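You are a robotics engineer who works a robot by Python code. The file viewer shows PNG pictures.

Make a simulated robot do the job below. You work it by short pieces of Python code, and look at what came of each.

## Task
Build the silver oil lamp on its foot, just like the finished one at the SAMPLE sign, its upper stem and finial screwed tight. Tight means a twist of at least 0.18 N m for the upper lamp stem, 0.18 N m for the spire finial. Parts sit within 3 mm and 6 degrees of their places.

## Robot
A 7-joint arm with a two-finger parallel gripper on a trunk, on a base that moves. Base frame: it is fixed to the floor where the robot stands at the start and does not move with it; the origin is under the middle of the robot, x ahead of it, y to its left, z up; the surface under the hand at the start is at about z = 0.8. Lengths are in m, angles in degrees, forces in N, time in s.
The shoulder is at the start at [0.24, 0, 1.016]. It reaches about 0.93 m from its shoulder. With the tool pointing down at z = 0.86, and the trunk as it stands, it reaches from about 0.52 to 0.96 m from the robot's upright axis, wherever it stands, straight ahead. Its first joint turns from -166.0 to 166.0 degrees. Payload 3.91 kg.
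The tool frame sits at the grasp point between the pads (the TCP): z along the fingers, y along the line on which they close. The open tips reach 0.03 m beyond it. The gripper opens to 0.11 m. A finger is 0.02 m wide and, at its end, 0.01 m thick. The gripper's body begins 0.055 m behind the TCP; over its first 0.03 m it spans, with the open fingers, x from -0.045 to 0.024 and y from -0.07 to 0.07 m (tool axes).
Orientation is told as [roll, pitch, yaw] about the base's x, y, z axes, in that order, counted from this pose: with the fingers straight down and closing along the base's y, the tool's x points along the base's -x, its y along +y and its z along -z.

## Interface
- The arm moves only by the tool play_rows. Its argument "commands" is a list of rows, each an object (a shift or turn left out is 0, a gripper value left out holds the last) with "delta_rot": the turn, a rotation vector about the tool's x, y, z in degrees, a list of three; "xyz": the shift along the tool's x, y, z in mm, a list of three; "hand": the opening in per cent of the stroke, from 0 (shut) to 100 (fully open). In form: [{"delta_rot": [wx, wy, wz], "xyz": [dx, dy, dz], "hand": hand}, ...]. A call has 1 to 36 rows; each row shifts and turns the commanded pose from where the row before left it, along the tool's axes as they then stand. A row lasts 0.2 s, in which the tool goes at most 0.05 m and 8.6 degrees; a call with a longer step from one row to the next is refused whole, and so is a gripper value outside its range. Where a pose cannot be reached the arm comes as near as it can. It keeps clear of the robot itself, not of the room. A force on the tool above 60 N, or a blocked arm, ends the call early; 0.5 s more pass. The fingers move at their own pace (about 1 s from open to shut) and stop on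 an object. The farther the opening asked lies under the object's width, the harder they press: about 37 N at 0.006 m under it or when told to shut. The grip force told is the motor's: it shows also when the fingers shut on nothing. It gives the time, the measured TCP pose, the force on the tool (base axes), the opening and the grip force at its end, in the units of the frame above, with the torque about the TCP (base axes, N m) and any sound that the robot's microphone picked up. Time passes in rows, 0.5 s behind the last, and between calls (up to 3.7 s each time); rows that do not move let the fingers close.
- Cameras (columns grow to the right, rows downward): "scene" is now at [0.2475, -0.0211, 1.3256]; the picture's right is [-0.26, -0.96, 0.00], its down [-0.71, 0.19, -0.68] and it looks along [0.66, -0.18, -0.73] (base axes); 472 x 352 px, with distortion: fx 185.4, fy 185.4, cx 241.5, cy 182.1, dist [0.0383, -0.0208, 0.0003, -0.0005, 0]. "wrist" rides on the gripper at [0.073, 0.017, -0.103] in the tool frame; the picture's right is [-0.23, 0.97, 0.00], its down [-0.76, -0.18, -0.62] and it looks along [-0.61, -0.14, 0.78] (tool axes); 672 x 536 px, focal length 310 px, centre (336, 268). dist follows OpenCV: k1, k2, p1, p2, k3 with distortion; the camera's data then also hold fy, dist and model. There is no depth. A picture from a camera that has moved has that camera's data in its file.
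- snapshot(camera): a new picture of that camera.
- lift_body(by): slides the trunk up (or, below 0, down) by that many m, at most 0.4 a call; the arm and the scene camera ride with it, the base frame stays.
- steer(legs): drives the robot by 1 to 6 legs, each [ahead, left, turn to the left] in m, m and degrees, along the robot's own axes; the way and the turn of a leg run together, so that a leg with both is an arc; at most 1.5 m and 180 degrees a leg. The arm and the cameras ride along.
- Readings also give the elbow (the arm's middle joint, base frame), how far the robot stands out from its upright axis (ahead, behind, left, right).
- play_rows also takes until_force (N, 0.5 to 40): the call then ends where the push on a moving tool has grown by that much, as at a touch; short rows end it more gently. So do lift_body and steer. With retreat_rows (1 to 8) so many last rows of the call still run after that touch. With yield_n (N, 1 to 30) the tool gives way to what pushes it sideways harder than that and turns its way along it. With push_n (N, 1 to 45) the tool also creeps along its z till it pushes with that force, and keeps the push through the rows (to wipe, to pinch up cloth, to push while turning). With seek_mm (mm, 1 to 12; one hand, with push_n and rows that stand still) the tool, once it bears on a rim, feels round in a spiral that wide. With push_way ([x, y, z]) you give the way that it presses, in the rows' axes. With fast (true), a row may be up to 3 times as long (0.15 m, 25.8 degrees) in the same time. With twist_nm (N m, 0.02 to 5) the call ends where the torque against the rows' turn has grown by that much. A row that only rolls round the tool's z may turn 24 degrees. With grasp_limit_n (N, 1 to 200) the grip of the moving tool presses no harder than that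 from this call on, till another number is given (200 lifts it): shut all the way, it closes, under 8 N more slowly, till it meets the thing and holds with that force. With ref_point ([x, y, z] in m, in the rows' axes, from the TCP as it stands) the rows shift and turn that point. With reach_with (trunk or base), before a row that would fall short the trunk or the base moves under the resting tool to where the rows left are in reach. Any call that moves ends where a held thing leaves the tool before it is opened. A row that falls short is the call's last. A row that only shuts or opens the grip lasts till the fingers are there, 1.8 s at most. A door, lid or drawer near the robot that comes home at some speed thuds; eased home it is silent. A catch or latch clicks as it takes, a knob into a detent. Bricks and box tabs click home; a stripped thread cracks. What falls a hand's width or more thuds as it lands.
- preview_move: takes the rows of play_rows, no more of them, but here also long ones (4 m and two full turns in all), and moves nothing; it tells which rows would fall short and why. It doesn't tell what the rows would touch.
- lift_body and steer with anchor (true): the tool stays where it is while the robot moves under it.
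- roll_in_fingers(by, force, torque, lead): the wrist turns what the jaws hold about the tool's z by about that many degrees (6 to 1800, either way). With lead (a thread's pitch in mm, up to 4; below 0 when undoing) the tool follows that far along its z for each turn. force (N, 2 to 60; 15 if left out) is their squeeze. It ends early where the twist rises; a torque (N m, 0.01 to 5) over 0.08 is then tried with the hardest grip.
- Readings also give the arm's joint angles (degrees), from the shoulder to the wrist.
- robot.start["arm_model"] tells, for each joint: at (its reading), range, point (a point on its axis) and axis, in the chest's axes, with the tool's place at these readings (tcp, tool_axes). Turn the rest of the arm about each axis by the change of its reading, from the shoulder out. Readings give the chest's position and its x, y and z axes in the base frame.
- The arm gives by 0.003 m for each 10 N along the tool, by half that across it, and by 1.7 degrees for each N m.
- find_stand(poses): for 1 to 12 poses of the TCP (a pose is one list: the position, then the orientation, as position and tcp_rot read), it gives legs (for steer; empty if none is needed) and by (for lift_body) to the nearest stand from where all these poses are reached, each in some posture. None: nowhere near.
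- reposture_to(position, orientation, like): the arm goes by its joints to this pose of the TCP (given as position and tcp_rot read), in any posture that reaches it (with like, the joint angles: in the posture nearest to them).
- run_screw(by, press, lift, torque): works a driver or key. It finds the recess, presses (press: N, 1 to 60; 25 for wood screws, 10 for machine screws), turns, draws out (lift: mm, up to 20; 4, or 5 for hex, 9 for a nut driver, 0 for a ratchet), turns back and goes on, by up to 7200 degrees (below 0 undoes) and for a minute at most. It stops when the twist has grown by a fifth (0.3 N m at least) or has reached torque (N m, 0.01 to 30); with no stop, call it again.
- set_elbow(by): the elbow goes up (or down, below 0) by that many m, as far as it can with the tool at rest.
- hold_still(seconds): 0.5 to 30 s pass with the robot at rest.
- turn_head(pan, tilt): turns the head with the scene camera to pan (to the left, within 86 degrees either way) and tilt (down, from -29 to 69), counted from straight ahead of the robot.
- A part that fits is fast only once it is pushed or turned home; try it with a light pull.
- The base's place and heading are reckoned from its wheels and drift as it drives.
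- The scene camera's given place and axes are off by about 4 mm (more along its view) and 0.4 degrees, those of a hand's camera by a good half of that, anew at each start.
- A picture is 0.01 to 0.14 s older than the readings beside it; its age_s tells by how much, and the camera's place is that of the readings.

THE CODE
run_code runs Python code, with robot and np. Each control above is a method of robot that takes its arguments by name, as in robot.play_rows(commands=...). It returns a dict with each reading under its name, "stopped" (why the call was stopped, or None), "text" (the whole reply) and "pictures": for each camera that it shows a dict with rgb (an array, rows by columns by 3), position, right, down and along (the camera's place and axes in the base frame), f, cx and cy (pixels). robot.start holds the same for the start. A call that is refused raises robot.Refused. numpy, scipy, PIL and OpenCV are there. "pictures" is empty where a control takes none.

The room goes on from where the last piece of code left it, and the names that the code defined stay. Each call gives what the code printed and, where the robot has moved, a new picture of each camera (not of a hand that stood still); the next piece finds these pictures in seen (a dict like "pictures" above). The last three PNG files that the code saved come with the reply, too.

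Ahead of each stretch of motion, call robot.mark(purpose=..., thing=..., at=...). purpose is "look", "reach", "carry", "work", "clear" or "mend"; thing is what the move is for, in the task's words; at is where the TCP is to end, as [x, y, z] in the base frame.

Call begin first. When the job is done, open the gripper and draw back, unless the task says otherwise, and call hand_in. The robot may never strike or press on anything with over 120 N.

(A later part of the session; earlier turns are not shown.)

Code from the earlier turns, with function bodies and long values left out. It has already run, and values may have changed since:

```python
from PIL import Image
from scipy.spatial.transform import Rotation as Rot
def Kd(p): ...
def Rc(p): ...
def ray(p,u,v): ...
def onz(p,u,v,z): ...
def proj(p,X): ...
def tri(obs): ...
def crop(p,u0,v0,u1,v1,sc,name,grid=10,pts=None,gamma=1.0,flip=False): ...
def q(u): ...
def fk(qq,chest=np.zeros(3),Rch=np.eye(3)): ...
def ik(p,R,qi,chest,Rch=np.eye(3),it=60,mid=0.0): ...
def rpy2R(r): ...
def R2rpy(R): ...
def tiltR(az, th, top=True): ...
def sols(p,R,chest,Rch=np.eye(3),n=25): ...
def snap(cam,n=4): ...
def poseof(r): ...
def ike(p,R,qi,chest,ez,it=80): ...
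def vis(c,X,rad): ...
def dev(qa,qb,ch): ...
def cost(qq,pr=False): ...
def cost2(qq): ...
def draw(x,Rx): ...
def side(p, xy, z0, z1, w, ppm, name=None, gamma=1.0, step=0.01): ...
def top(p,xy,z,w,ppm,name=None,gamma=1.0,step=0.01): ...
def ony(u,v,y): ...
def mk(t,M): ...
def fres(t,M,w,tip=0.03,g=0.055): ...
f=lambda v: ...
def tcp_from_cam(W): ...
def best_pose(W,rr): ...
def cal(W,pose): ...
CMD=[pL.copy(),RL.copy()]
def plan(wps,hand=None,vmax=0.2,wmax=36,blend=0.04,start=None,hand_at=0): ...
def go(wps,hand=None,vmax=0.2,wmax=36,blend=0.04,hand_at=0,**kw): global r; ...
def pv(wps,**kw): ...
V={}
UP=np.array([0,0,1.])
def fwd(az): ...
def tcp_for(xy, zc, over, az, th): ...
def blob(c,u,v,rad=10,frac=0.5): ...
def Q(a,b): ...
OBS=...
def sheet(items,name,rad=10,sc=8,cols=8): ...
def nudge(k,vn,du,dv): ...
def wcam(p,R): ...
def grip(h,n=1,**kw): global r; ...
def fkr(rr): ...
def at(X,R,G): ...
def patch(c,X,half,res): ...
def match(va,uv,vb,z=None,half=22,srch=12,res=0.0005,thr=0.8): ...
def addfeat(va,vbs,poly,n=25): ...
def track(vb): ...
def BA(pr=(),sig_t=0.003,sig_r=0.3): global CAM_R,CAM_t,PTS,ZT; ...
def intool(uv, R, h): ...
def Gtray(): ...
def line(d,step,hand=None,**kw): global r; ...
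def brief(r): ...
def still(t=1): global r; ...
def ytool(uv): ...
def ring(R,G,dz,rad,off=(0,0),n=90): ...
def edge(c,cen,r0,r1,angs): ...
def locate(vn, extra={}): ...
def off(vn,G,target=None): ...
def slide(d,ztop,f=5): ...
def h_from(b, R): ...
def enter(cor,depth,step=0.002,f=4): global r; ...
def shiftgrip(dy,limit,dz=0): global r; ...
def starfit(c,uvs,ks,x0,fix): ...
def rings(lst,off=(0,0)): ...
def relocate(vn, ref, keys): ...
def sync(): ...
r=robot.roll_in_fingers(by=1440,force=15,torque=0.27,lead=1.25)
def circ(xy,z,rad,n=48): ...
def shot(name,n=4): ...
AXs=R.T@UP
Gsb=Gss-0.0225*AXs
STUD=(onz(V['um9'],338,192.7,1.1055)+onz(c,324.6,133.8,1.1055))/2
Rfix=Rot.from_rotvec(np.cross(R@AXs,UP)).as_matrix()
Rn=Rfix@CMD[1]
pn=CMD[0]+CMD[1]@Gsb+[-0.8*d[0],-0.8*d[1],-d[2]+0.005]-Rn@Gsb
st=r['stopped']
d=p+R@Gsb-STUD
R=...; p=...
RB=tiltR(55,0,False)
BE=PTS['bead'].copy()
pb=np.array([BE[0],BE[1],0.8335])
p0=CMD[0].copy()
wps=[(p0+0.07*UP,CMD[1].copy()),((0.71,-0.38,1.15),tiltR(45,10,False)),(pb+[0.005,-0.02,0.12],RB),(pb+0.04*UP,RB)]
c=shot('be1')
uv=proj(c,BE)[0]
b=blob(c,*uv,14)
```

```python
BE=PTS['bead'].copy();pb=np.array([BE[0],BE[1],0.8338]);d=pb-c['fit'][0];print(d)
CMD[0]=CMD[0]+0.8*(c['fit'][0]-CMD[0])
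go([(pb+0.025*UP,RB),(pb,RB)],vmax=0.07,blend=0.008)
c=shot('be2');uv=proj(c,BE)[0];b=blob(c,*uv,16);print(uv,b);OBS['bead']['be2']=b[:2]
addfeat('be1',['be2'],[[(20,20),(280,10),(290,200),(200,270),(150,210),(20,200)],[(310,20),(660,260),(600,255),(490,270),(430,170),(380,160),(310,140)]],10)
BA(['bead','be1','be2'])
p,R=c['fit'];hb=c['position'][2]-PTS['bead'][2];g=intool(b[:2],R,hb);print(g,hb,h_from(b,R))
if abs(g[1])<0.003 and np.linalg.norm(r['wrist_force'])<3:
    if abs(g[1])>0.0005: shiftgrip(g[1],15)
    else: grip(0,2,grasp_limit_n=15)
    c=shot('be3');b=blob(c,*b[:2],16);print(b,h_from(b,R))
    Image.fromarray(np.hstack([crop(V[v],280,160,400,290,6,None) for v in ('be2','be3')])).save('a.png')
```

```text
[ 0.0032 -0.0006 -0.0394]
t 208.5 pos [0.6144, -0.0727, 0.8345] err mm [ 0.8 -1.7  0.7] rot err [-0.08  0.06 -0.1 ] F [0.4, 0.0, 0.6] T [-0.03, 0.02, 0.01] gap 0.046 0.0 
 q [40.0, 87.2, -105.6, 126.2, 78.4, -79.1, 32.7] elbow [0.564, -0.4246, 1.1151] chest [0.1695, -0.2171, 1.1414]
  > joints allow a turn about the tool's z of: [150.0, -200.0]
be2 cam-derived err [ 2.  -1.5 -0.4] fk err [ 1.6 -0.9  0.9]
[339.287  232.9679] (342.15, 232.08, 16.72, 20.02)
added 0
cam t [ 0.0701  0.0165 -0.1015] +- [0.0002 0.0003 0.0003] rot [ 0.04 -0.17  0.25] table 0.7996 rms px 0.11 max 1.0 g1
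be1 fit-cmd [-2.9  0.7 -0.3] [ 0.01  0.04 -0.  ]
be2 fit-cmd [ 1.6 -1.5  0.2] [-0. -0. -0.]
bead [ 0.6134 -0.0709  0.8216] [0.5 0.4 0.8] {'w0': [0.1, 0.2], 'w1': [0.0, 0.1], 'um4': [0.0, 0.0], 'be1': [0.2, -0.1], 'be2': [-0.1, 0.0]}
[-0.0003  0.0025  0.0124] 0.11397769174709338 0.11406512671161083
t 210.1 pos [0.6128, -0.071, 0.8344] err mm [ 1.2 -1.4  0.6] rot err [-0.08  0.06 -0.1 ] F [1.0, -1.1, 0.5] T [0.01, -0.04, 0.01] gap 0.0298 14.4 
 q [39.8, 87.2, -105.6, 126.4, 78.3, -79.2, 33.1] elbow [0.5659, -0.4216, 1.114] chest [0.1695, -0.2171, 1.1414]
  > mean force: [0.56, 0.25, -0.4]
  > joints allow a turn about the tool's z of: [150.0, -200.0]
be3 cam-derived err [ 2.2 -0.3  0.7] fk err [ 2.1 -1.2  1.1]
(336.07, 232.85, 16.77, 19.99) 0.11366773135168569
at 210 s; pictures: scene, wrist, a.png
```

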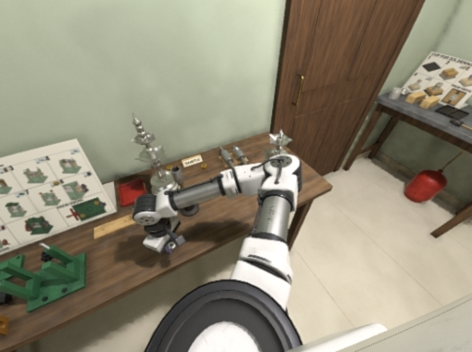

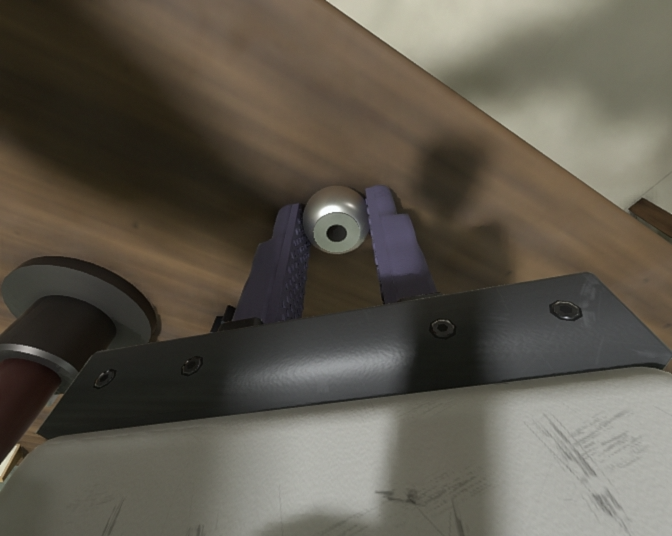

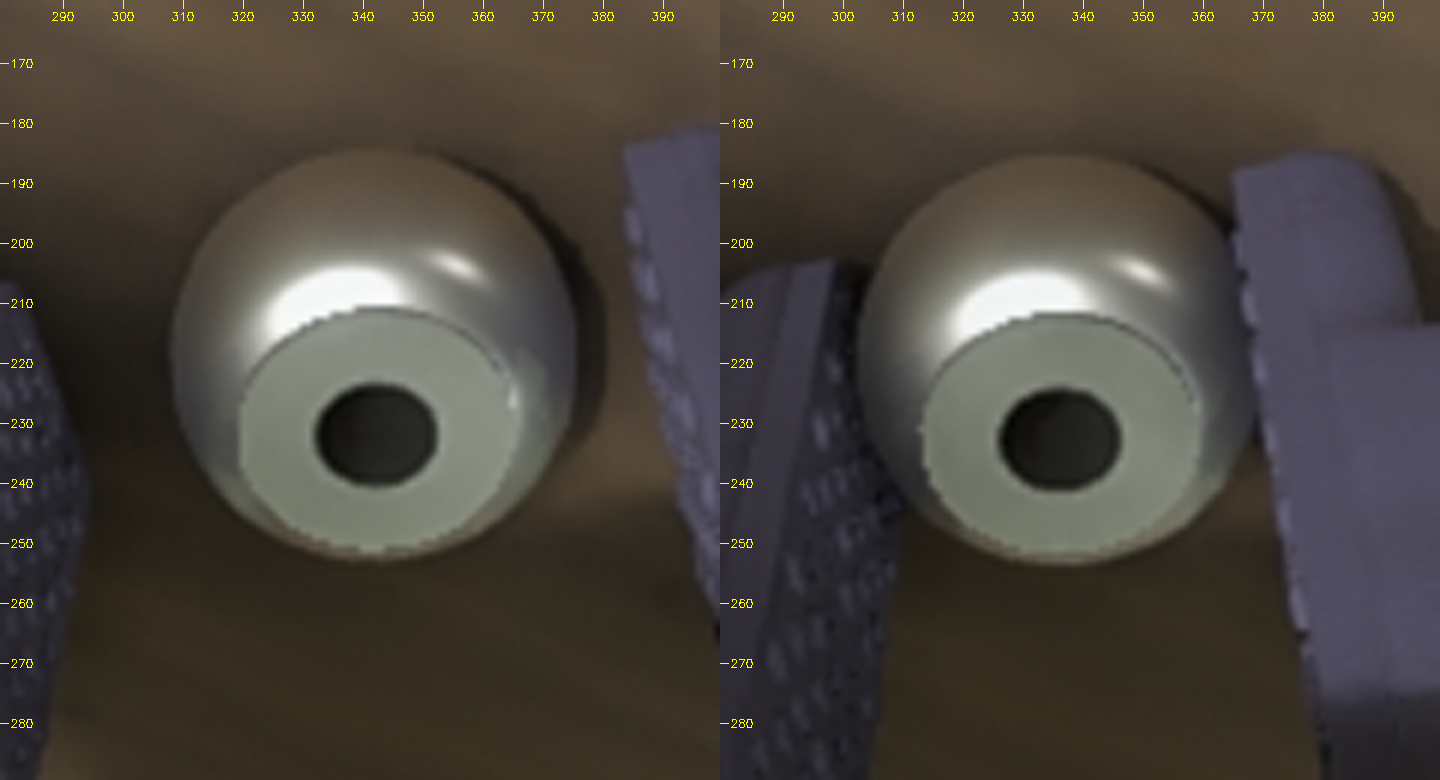

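```python
CMD[0]=CMD[0]+[0.0014,-0.001,0.0003]
Gbe=intool(b[:2],R,hb);AXb=R.T@UP;Gbb=Gbe-0.022*AXb;print(Gbe)
STUD=PTS['stud2'].copy();p0=CMD[0].copy();pe=at(STUD+0.007*UP,RB,Gbb)
wps=[(p0+0.05*UP,RB),((0.70,-0.36,1.17),RB),(pe+0.025*UP,RB),(pe,RB)]
pv(wps+[(pe-0.04*UP,RB)])
robot.mark(purpose="carry",thing="round bead onto the upper stem",at=at([*STUD[:2],1.072],RB,Gbb).tolist())
go(wps,vmax=0.19,blend=0.022)
c=shot('be4');print(blob(c,*b[:2],16));p,R=relocate('be4','ss4',['bt1','bt3']);d=p+R@Gbb-STUD;print('offset',d*1000,'axis',R@AXb)
crop(c,240,60,440,280,5,'a.png',pts=proj(c,circ(STUD,1.0718,0.0115)))
```

```text
[-0.0001 -0.0001  0.0124]
20 every row is in reach
t 214.3 pos [0.7825, -0.5128, 1.1434] err mm [ 0.6  0.2 -2.8] rot err [-0.08  0.06 -0.1 ] F [0.1, 0.9, -0.5] T [0.01, 0.06, -0.02] gap 0.0298 14.0 
 q [66.9, 105.8, -78.9, 71.0, 101.8, -105.3, -47.8] elbow [0.4365, -0.5197, 1.2452] chest [0.1692, -0.2175, 1.1423]
  > joints allow a turn about the tool's z of: [220.0, -120.0]
be4 cam-derived err [ 1.5  0.4 -2.7] fk err [ 0.6  0.4 -2.4]
(336.34, 232.88, 17.2, 20.62)
tracked 13
be4 n 14 rms 0.05 fit-cmd [ 1.1  0.6 -2.6] [ 0.04 -0.01  0.06]
offset [1.0749 0.5787 4.3735] axis [-0.001  -0.0004  1.    ]
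at 214 s; pictures: scene, wrist, a.png
```

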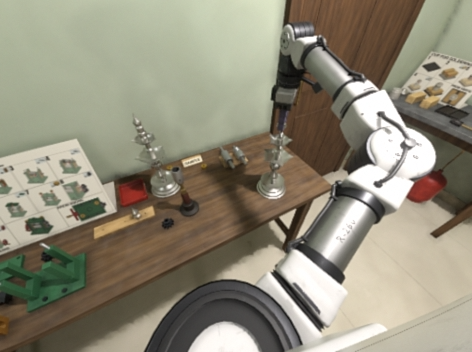

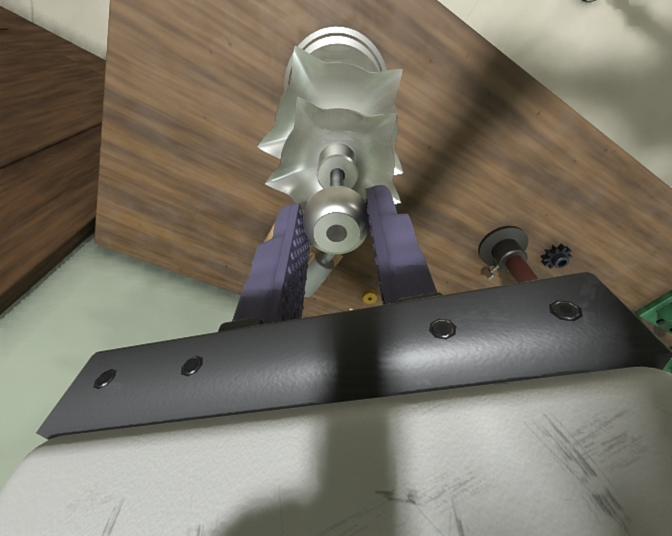

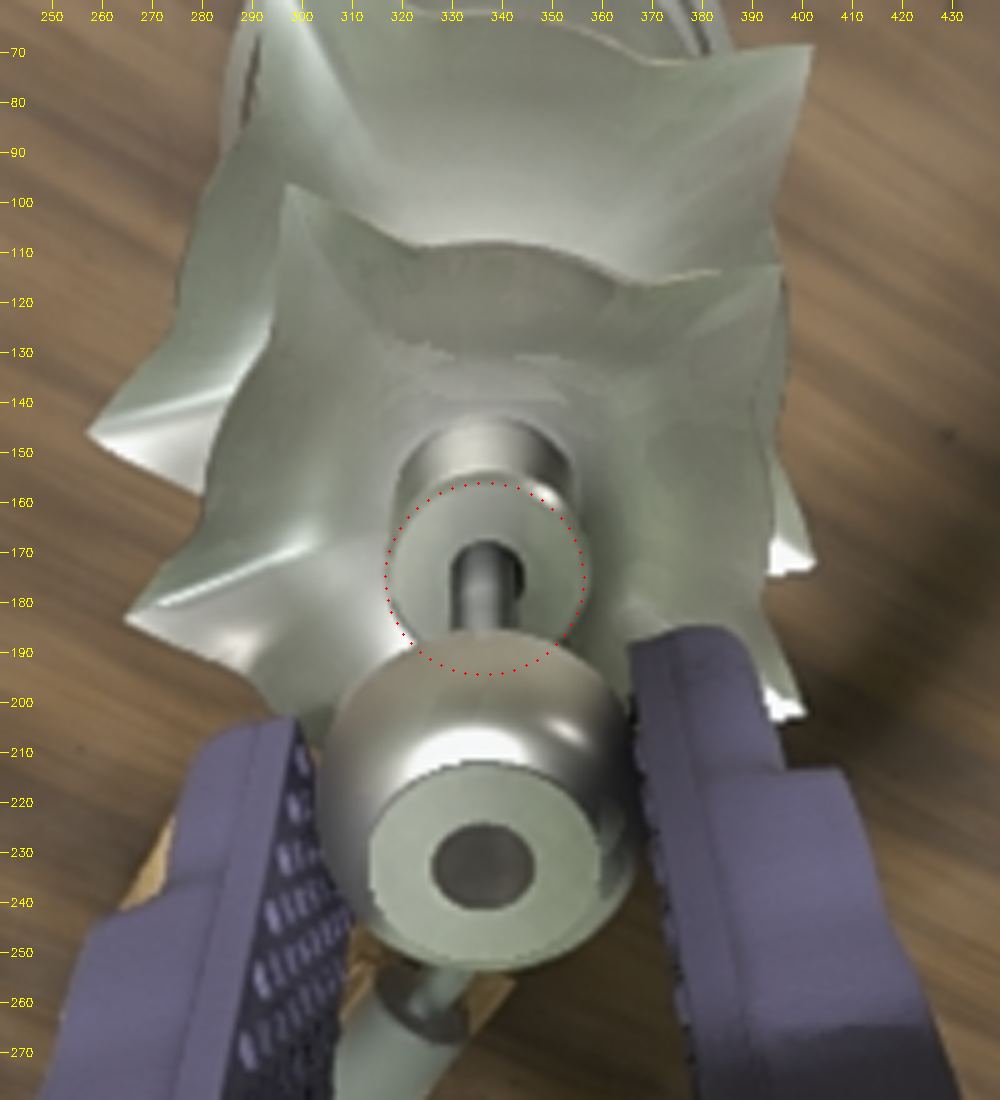

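```python
enter([-0.0009,-0.0005],0.016)
st=r['stopped'];c=shot('be5');p,R=relocate('be5','be4',[]);d=p+R@Gbb-STUD;print('offset',d*1000)
if not st:
    line([-0.5*d[0],-0.5*d[1],-0.028],0.002,until_force=5)
    c=shot('be6');p,R=relocate('be6','be5',[]);print('bottom',p+R@Gbb)
crop(c,240,100,440,300,5,'a.png',pts=proj(c,STUD))
```

```text
t 216.5 pos [0.782, -0.5123, 1.1277] err mm [ 1.   1.2 -2. ] rot err [-0.14 -0.02 -0.1 ] F [1.3, 1.2, 0.1] T [0.05, 0.01, -0.01] gap 0.0298 14.2 
 q [67.8, 104.3, -79.0, 72.9, 100.8, -104.3, -47.1] elbow [0.4319, -0.5266, 1.2359] chest [0.1693, -0.2175, 1.1422]
  > joints allow a turn about the tool's z of: [220.0, -120.0]
be5 cam-derived err [-1.   1.6 -1.4] fk err [-0.1 -0.2 -0.9]
tracked 10
be5 n 10 rms 0.05 fit-cmd [ 0.2  0.7 -1.3] [-0.01  0.   -0.01]
offset [ -0.6926   0.1977 -10.7845]
went mm 23.163416653374657
t 219.8 pos [0.7811, -0.5134, 1.1065] err mm [-0.2  0.2 -0. ] rot err [-0.08  0.06 -0.1 ] F [-0.4, 0.3, 0.2] T [-0.02, -0.02, 0.01] gap 0.0298 14.0 
 q [68.3, 102.2, -79.6, 74.6, 99.3, -103.1, -46.4] elbow [0.4297, -0.5291, 1.2217] chest [0.1692, -0.2175, 1.1422]
  > joints allow a turn about the tool's z of: [220.0, -120.0]
  > stopped in row 14: the force on the tool changed by as much as was asked; the commanded pose now lies on the row's line, as far along as the tool got
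be6 cam-derived err [-0.3 -0.1 -0.1] fk err [-0.3 -0.6 -0. ]
tracked 11
be6 n 11 rms 0.05 fit-cmd [ 0.2  0.2 -0.1] [ 0.02 -0.02  0.02]
bottom [ 0.7816 -0.5134  1.0721]
at 220 s; pictures: scene, wrist, a.png
```

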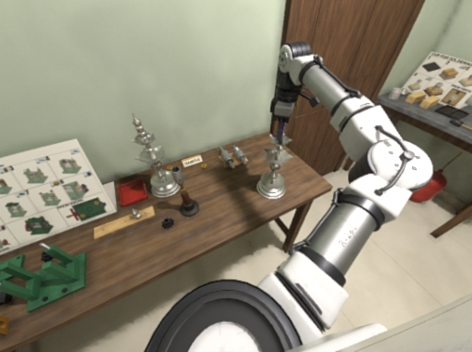

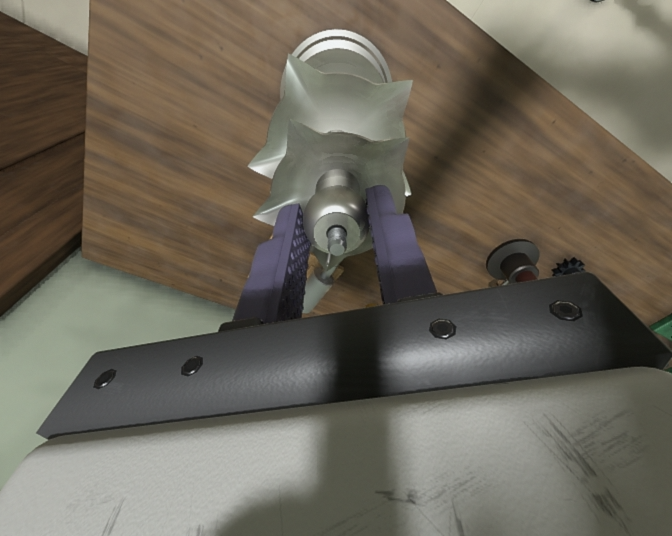

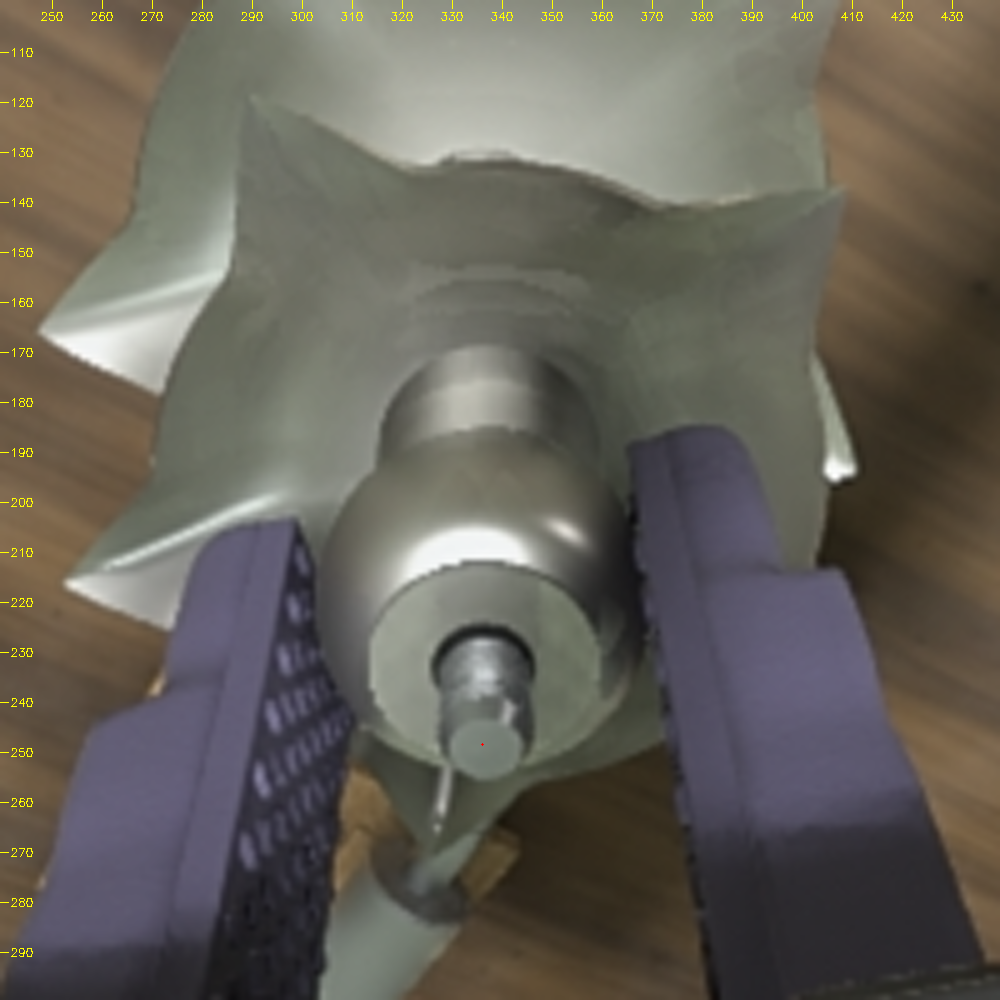

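```python
OBS['stud2']['be6']=(336.8,249.3)
RFI=tiltR(68,0,False);FIN=PTS['fin'].copy();pf=np.array([FIN[0],FIN[1],0.8485])
PIPE,e=tri([(V['um4'],67,365),(V['um5'],39,404),(V['ss4'],612,208),(V['ss5'],628,229)]);print(PIPE,e)
ch=np.array(r['chest position'])
for ez in (1.0,1.05,1.1,1.15):
    qq,e,el=ike(pf,RFI,[15,85,-95,85,85,-85,0],ch,ez);w=fk(qq,ch)[2][5];t=np.linspace(0,1,50)[:,None];print(qq.round(),el.round(3),np.linalg.norm(el+(w-el)*t-PIPE,axis=1).min())
p0=CMD[0].copy();wps=[(p0+0.06*UP,RB),((0.72,-0.32,1.15),tiltR(60,0,False)),((0.70,-0.05,1.10),RFI),(pf+0.13*UP,RFI),(pf+0.055*UP,RFI)]
pv(wps+[(pf,RFI)])
```

```text
[ 0.7678 -0.1393  1.0248] [0.001, 0.001, 0.0022, 0.0007]
[  13.   65.  -75.   85.   64. -101.   -2.] [ 0.599 -0.259  1.   ] 0.08951208369997092
[ 15.  75. -87.  85.  75. -92.   2.] [ 0.615 -0.272  1.05 ] 0.08441297828847456
[ 15.  84. -96.  85.  84. -83.   3.] [ 0.624 -0.273  1.1  ] 0.09133831538210514
[  13.   93. -106.   85.   94.  -74.    3.] [ 0.628 -0.264  1.15 ] 0.10660330323587386
24 every row is in reach
at 220 s; pictures: scene, wrist
```

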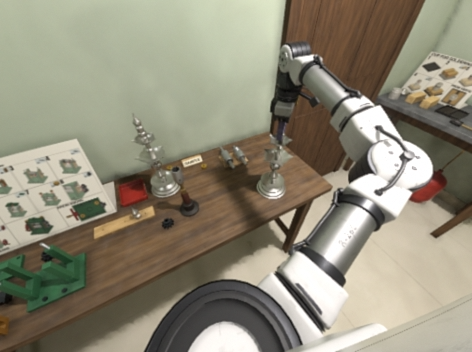

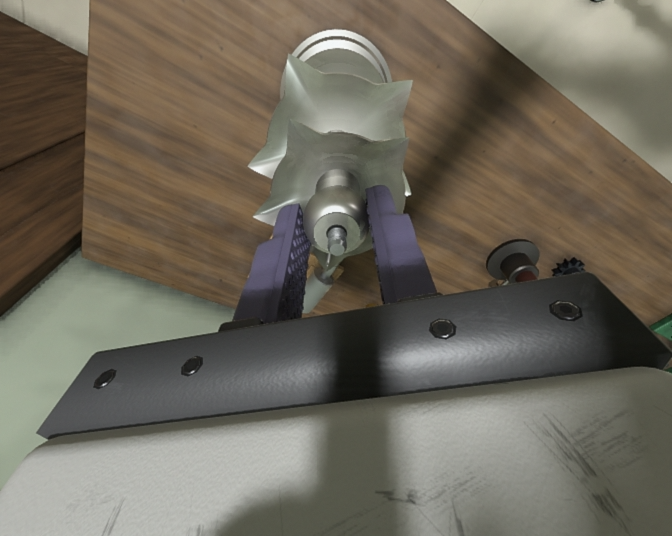

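```python
robot.mark(purpose="clear",thing="round bead",at=wps[0][0].tolist())
grip(37,1)
robot.mark(purpose="reach",thing="spire finial",at=pf.tolist())
go(wps,vmax=0.2,blend=0.025)
c=shot('fi1');uv=proj(c,FIN)[0];print(uv);crop(c,270,120,410,260,7,'a.png',pts=[uv],gamma=.7)
it=[(k,'fi1',proj(c,PTS[k])[0]) for k in ('fin','rc1','rc2','rc3','rc4')];print(it);sheet(it,'b.png',cols=5)
Sb=snap('scene');crop(Sb,70,130,260,270,6,'c.png')
```

```text
t 220.7 pos [0.7811, -0.5134, 1.1065] err mm [-0.2  0.2 -0. ] rot err [-0.08  0.06 -0.1 ] F [0.4, -0.3, 0.4] T [0.01, -0.01, -0.02] gap 0.0407 0.0 
 q [68.3, 102.2, -79.6, 74.6, 99.3, -103.1, -46.4] elbow [0.4297, -0.5291, 1.2217] chest [0.1692, -0.2175, 1.1422]
  > mean force: [0.05, 0.29, 0.15]
  > joints allow a turn about the tool's z of: [220.0, -120.0]
t 225.2 pos [0.7729, 0.0537, 0.9074] err mm [0.6 0.2 3.9] rot err [ 0.06 -0.13 -0.2 ] F [-0.2, -0.1, 0.4] T [0.02, 0.03, -0.02] gap 0.0407 0.0 
 q [14.3, 94.8, -99.4, 86.8, 95.3, -80.8, 3.8] elbow [0.6277, -0.2716, 1.1657] chest [0.1692, -0.2175, 1.1425]
  > joints allow a turn about the tool's z of: [170.0, -170.0]
fi1 cam-derived err [-0.1 -0.4  3.5] fk err [-0.4  0.1  4.8]
[336.7236 214.5658]
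[('fin', 'fi1', array([336.7236, 214.5658])), ('rc1', 'fi1', array([493.5516, 267.6829])), ('rc2', 'fi1', array([442.9888, 300.4565])), ('rc3', 'fi1', array([281.2951,  65.4112])), ('rc4', 'fi1', array([233.8797, 138.5876]))]
at 225 s; pictures: scene, wrist, a.png, b.png, c.png
```

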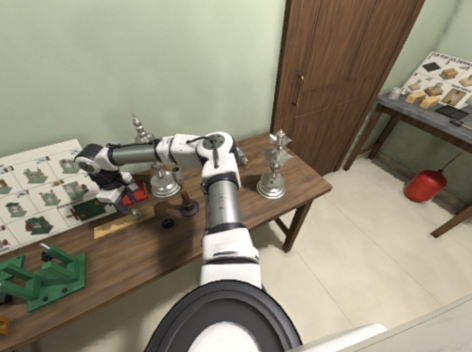

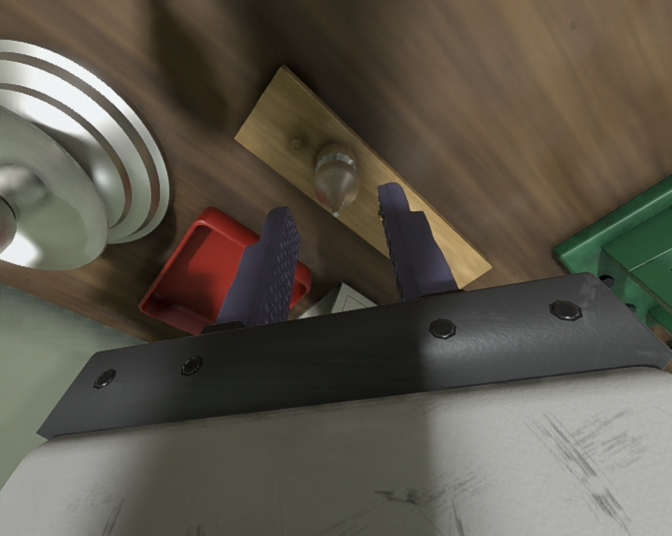

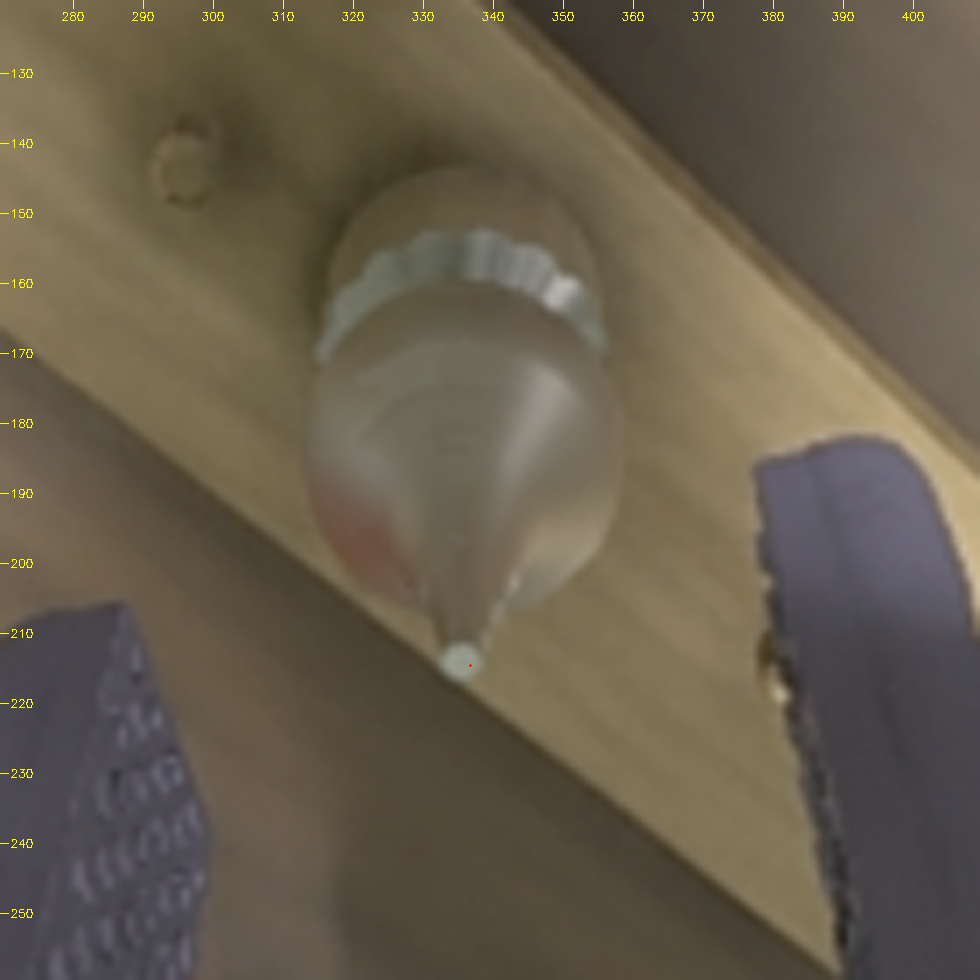

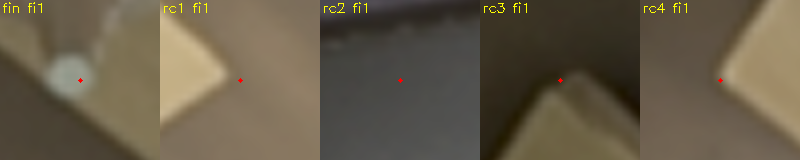

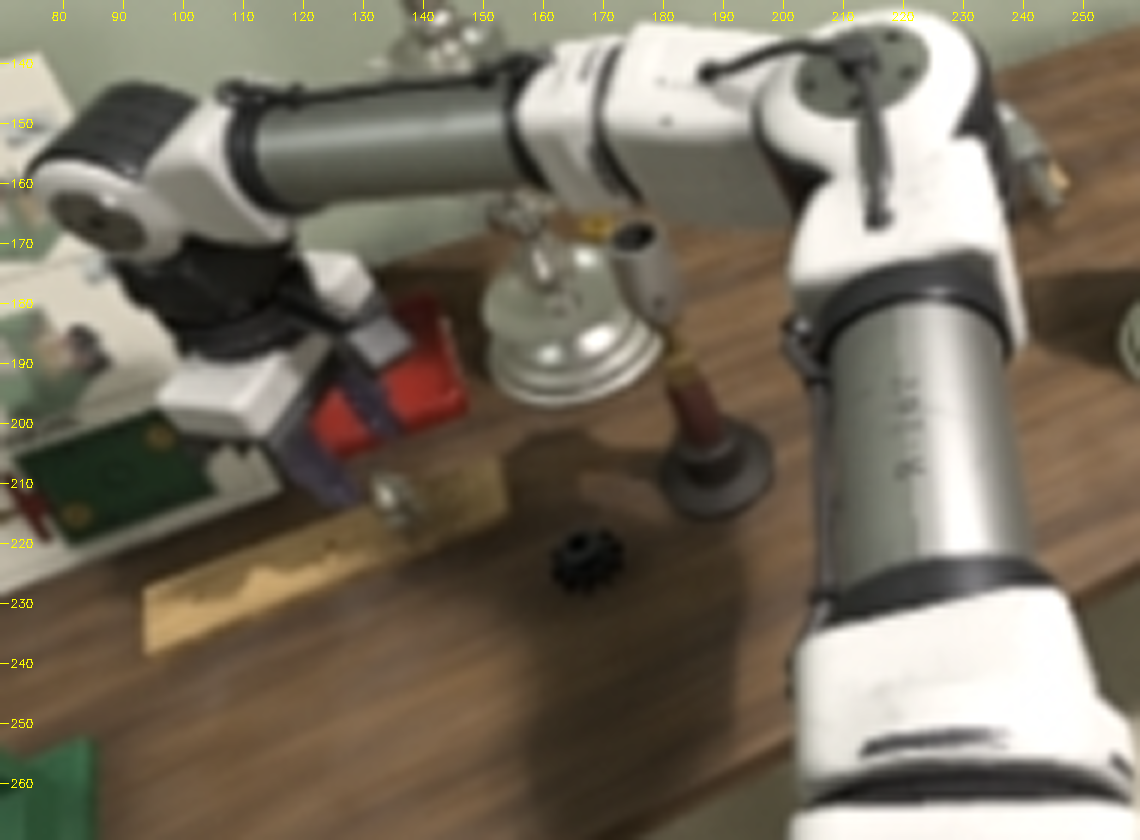

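```python
OBS['fin']['fi1']=(335.4,214.2);OBS['rc1']['fi1']=(492,267);OBS['rc3']['fi1']=(280.2,66);OBS['rc4']['fi1']=(233.6,138)
BA(['fin','fi1','stud2'])
FIN=PTS['fin'].copy();pf=np.array([FIN[0],FIN[1],0.848])
go([(pf,RFI)],vmax=0.075,blend=0.008)
c=shot('fi2');uv=proj(c,FIN)[0];print(uv);zb=c['pose'][0][2]-0.8115
RG=[(zb,0.0125),(zb-0.018,0.0125),(zb-0.0663,0.0013)]
crop(c,270,160,410,320,7,'a.png',pts=rings(RG),gamma=.6)
it=[(k,'fi2',proj(c,PTS[k])[0]) for k in ('fin','rc3','rc4')];print(it);sheet(it,'b.png',cols=3)
```

```text
cam t [ 0.0701  0.0166 -0.1015] +- [0.0002 0.0002 0.0003] rot [ 0.04 -0.17  0.25] table 0.7997 rms px 0.11 max 1.0 g1
fi1 fit-cmd [-0.3  0.   3.2] [ 0.04 -0.    0.01]
fin [0.7724 0.0535 0.8777] [0.3 0.3 0.4] {'w1': [0.4, 0.5], 'tray1': [0.0, 0.1], 'vase1': [0.0, -0.1], 'vase2': [-0.1, -0.0], 'um1': [0.4, 0.1], 'um2': [-0.0, -0.1], 'fi1': [0.1, -0.1]}
stud2 [ 0.782 -0.513  1.105] [0.4 0.3 0.6] {'um9': [0.0, 0.0], 'ss4': [-0.1, -0.0], 'ss7': [0.1, 0.0], 'be6': [-0.0, -0.0]}
t 226.5 pos [0.7715, 0.0546, 0.848] err mm [-0.9  1.1 -0. ] rot err [ 0.06 -0.13 -0.2 ] F [0.1, -0.3, -0.8] T [0.01, -0.02, -0.01] gap 0.0407 0.2 
 q [13.3, 90.4, -103.5, 85.3, 91.5, -76.5, 3.9] elbow [0.6296, -0.2691, 1.1351] chest [0.1692, -0.2175, 1.142]
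  > joints allow a turn about the tool's z of: [170.0, -170.0]
fi2 cam-derived err [-0.   1.8  0.5] fk err [-1.2  0.4  0.7]
[333.7172 300.6445]
[('fin', 'fi2', array([333.7172, 300.6445])), ('rc3', 'fi2', array([257.5557,  82.1588])), ('rc4', 'fi2', array([199.3044, 175.1462]))]
at 227 s; pictures: scene, wrist, a.png, b.png
```

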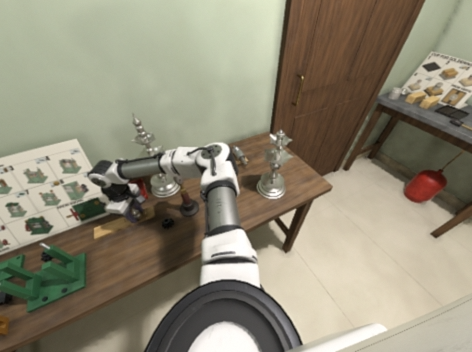

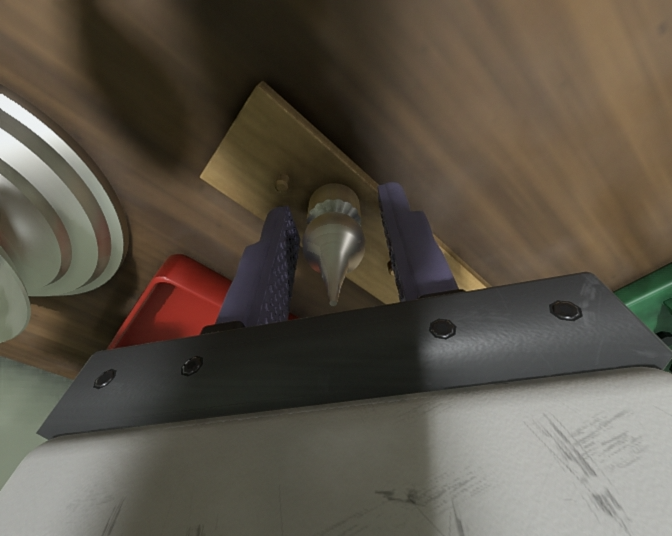

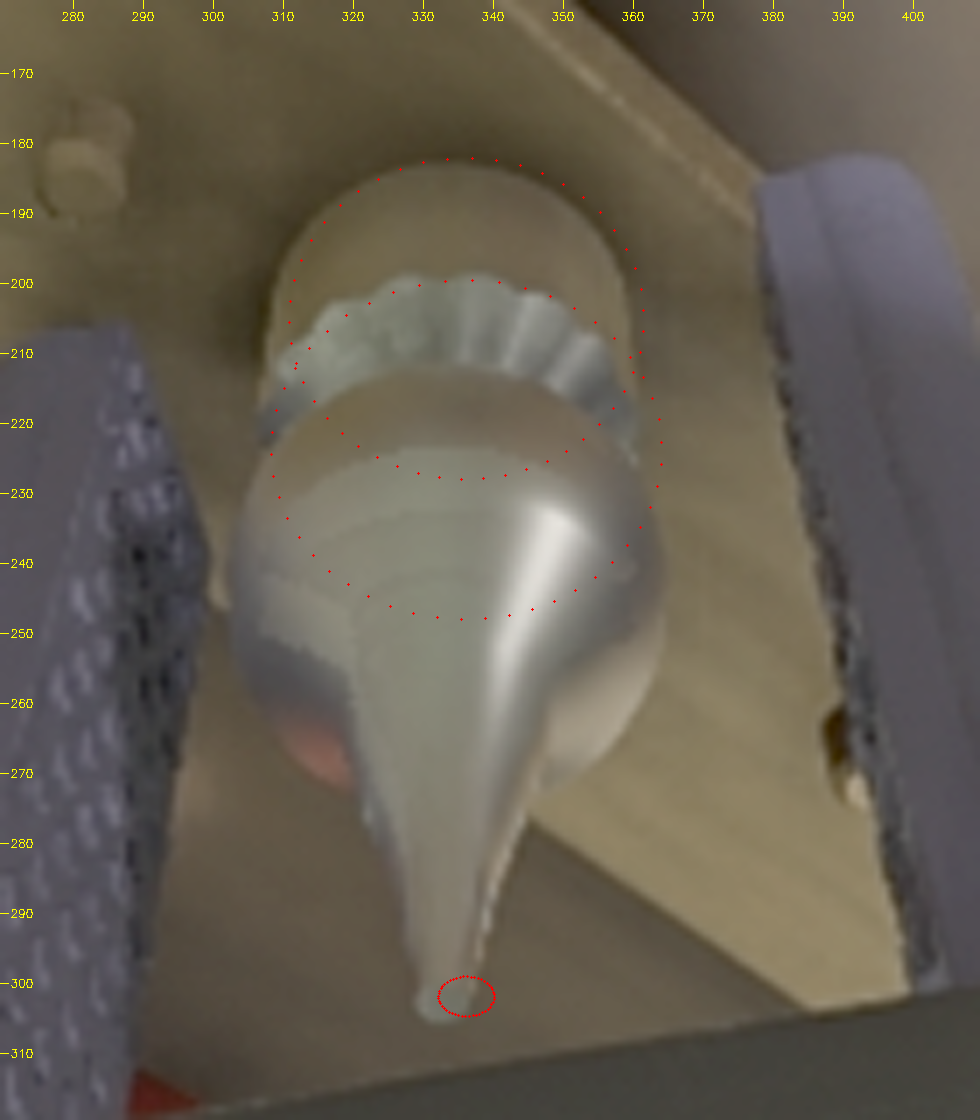

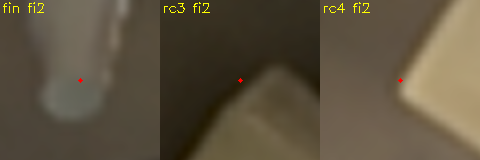

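```python
g=intool((332.9,302.7),c['pose'][1],c['position'][2]-FIN[2]);print(g)
shiftgrip(g[1],16)
c=shot('fi3');crop(c,270,160,410,320,7,'a.png',pts=rings(RG),gamma=.6)
```

```text
[-0.0002 -0.0011 -0.0296]
t 228.4 pos [0.7736, 0.055, 0.847] err mm [ 0.2  1.9 -1. ] rot err [ 0.06 -0.13 -0.2 ] F [0.3, -0.9, 0.3] T [-0.03, 0.01, 0.0] gap 0.0242 14.0 
 q [13.1, 90.3, -103.4, 84.9, 91.4, -76.6, 3.6] elbow [0.6255, -0.2666, 1.137] chest [0.1692, -0.2175, 1.1421]
  > mean force: [-0.08, -0.12, -0.18]
  > joints allow a turn about the tool's z of: [170.0, -170.0]
fi3 cam-derived err [-0.9  1.9 -0.1] fk err [-0.7  1.7  0.8]
at 228 s; pictures: scene, wrist, a.png
```

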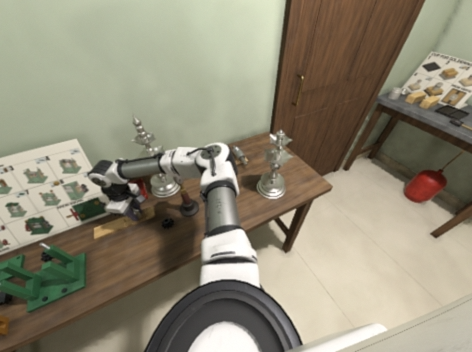

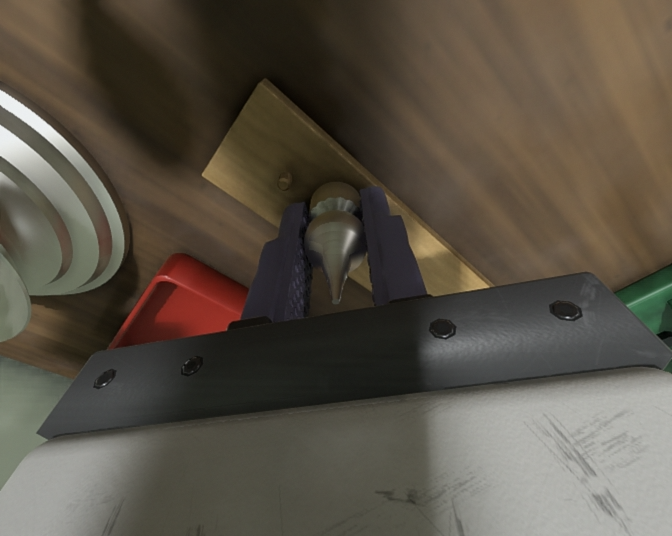

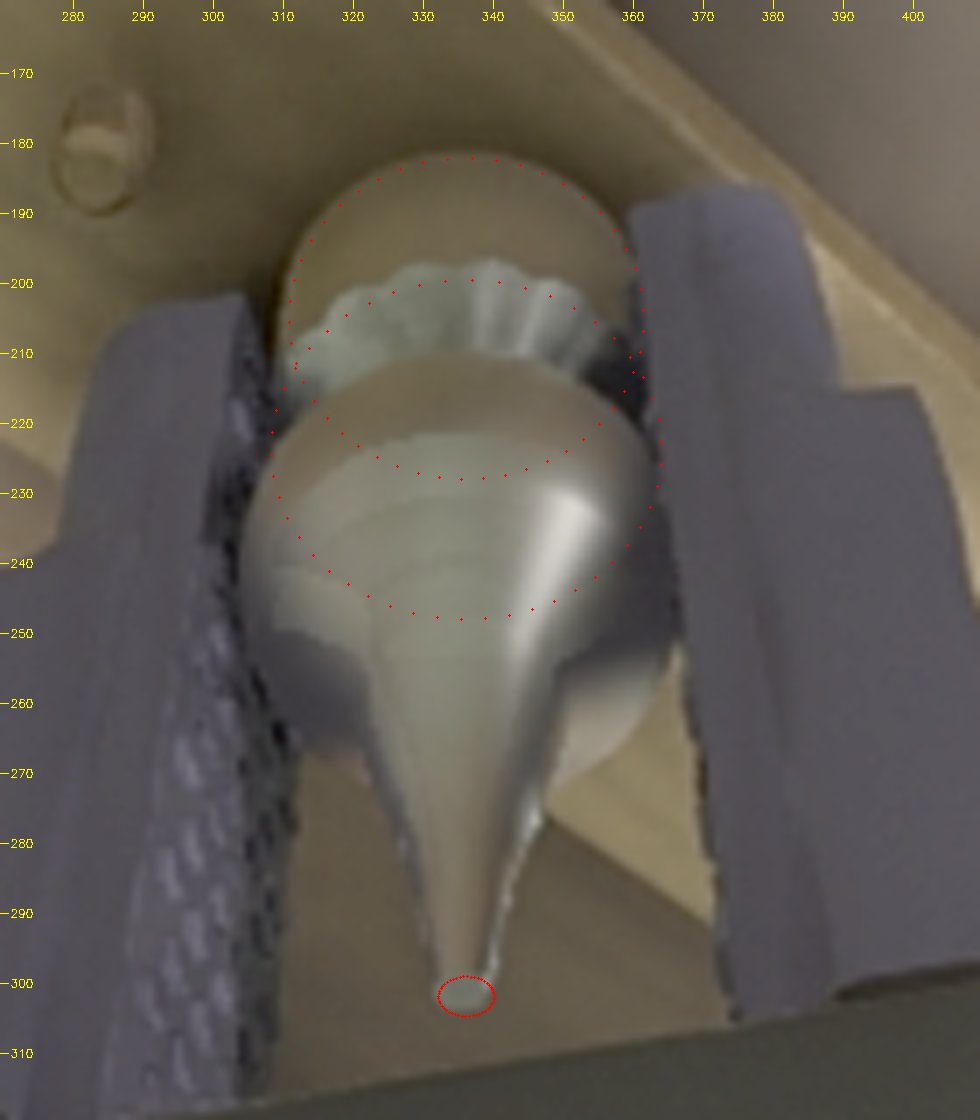

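```python
STUD=PTS['stud2'].copy();Gf=np.array([0.0004,0,0.0366]);p0=CMD[0].copy();pe=at(STUD+0.008*UP,RFI,Gf)
wps=[(p0+[-0.005,0,0.13],RFI),((0.705,-0.04,1.12),RFI),((0.72,-0.33,1.18),RFI),(pe+0.025*UP,RFI),(pe,RFI)]
pv(wps)
robot.mark(purpose="carry",thing="spire finial onto the upper stem's thread",at=at(STUD,RFI,Gf).tolist())
go([(p0+[0,0,0.025],RFI)],vmax=0.05,blend=0.005)
if not r['stopped'] and np.linalg.norm(r['wrist_force'])<5:
    go(wps,vmax=0.2,blend=0.025)
    c=shot('fi4');p,R=relocate('fi4','be4',[]);d=p+R@Gf-STUD;print('offset',d*1000,'axis',R[:,2])
    crop(c,270,140,410,320,6,'a.png',pts=np.vstack([rings(RG),proj(c,circ(STUD,1.094,0.0103))]),gamma=.8)
```

```text
23 every row is in reach
t 229.7 pos [0.7737, 0.0532, 0.8741] err mm [0.3 0.1 1.1] rot err [ 0.06 -0.13 -0.2 ] F [0.2, 0.1, -0.9] T [0.0, 0.02, -0.01] gap 0.0242 13.9 
 q [13.6, 92.4, -101.8, 85.7, 93.2, -78.4, 3.5] elbow [0.626, -0.2703, 1.1502] chest [0.1693, -0.2175, 1.1421]
  > joints allow a turn about the tool's z of: [170.0, -170.0]
t 234.4 pos [0.7835, -0.5124, 1.1478] err mm [ 1.4  0.2 -1.8] rot err [ 0.06 -0.13 -0.2 ] F [0.2, -0.3, 0.3] T [0.0, -0.03, 0.02] gap 0.0242 13.6 
 q [66.5, 105.7, -78.0, 70.3, 101.3, -106.1, -60.9] elbow [0.4375, -0.5226, 1.2458] chest [0.1693, -0.2175, 1.1423]
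  > joints allow a turn about the tool's z of: [240.0, -110.0]
fi4 cam-derived err [ 1.8  0.4 -2.1] fk err [ 1.5  0.1 -0.6]
tracked 10
fi4 n 10 rms 0.05 fit-cmd [ 1.4 -0.1 -1.4] [-0.03 -0.02 -0.01]
offset [ 1.4262 -0.084   6.6457] axis [ 0.0009  0.0013 -1.    ]
at 234 s; pictures: scene, wrist, a.png
```

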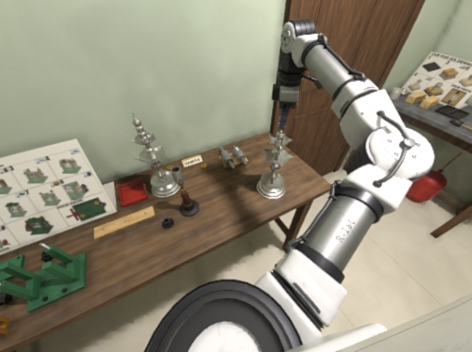

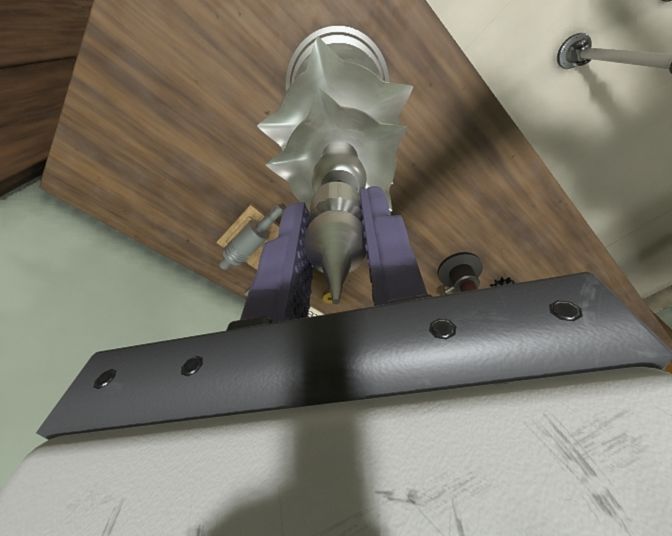

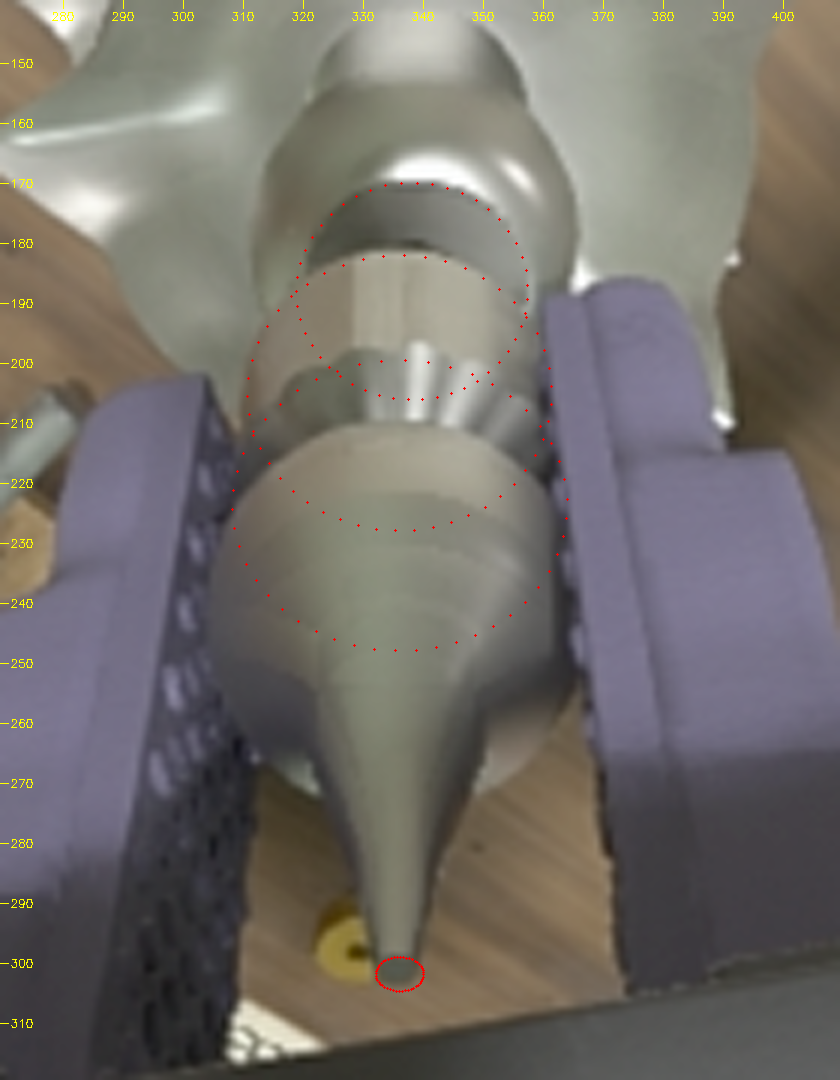

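```python
enter([-0.0007,0.0],0.018,step=0.0012,f=3.5)
c=shot('fi5');p,R=relocate('fi5','fi4',[]);d=p+R@Gf-STUD;print('offset',d*1000)
crop(c,270,140,410,320,6,'a.png',pts=rings(RG),gamma=.8)
```

```text
went mm 10.371095650959505
t 237.4 pos [0.7815, -0.5123, 1.1392] err mm [0.1 0.3 0. ] rot err [ 0.15 -0.17 -0.2 ] F [0.4, 0.1, -1.0] T [0.01, -0.01, 0.0] gap 0.0242 14.4 
 q [67.2, 104.7, -78.0, 71.9, 100.8, -105.5, -60.2] elbow [0.4348, -0.5266, 1.2396] chest [0.1693, -0.2175, 1.1423]
  > joints allow a turn about the tool's z of: [240.0, -110.0]
  > stopped in row 12: the force on the tool changed by as much as was asked; the commanded pose now lies on the row's line, as far along as the tool got
fi5 cam-derived err [-0.5  0.7 -1.3] fk err [0.2 0.6 0. ]
tracked 10
fi5 n 10 rms 0.05 fit-cmd [ 0.2  0.2 -0.6] [-0.02  0.01  0.02]
offset [-0.4416  0.2768 -3.0051]
at 237 s; pictures: scene, wrist, a.png
```

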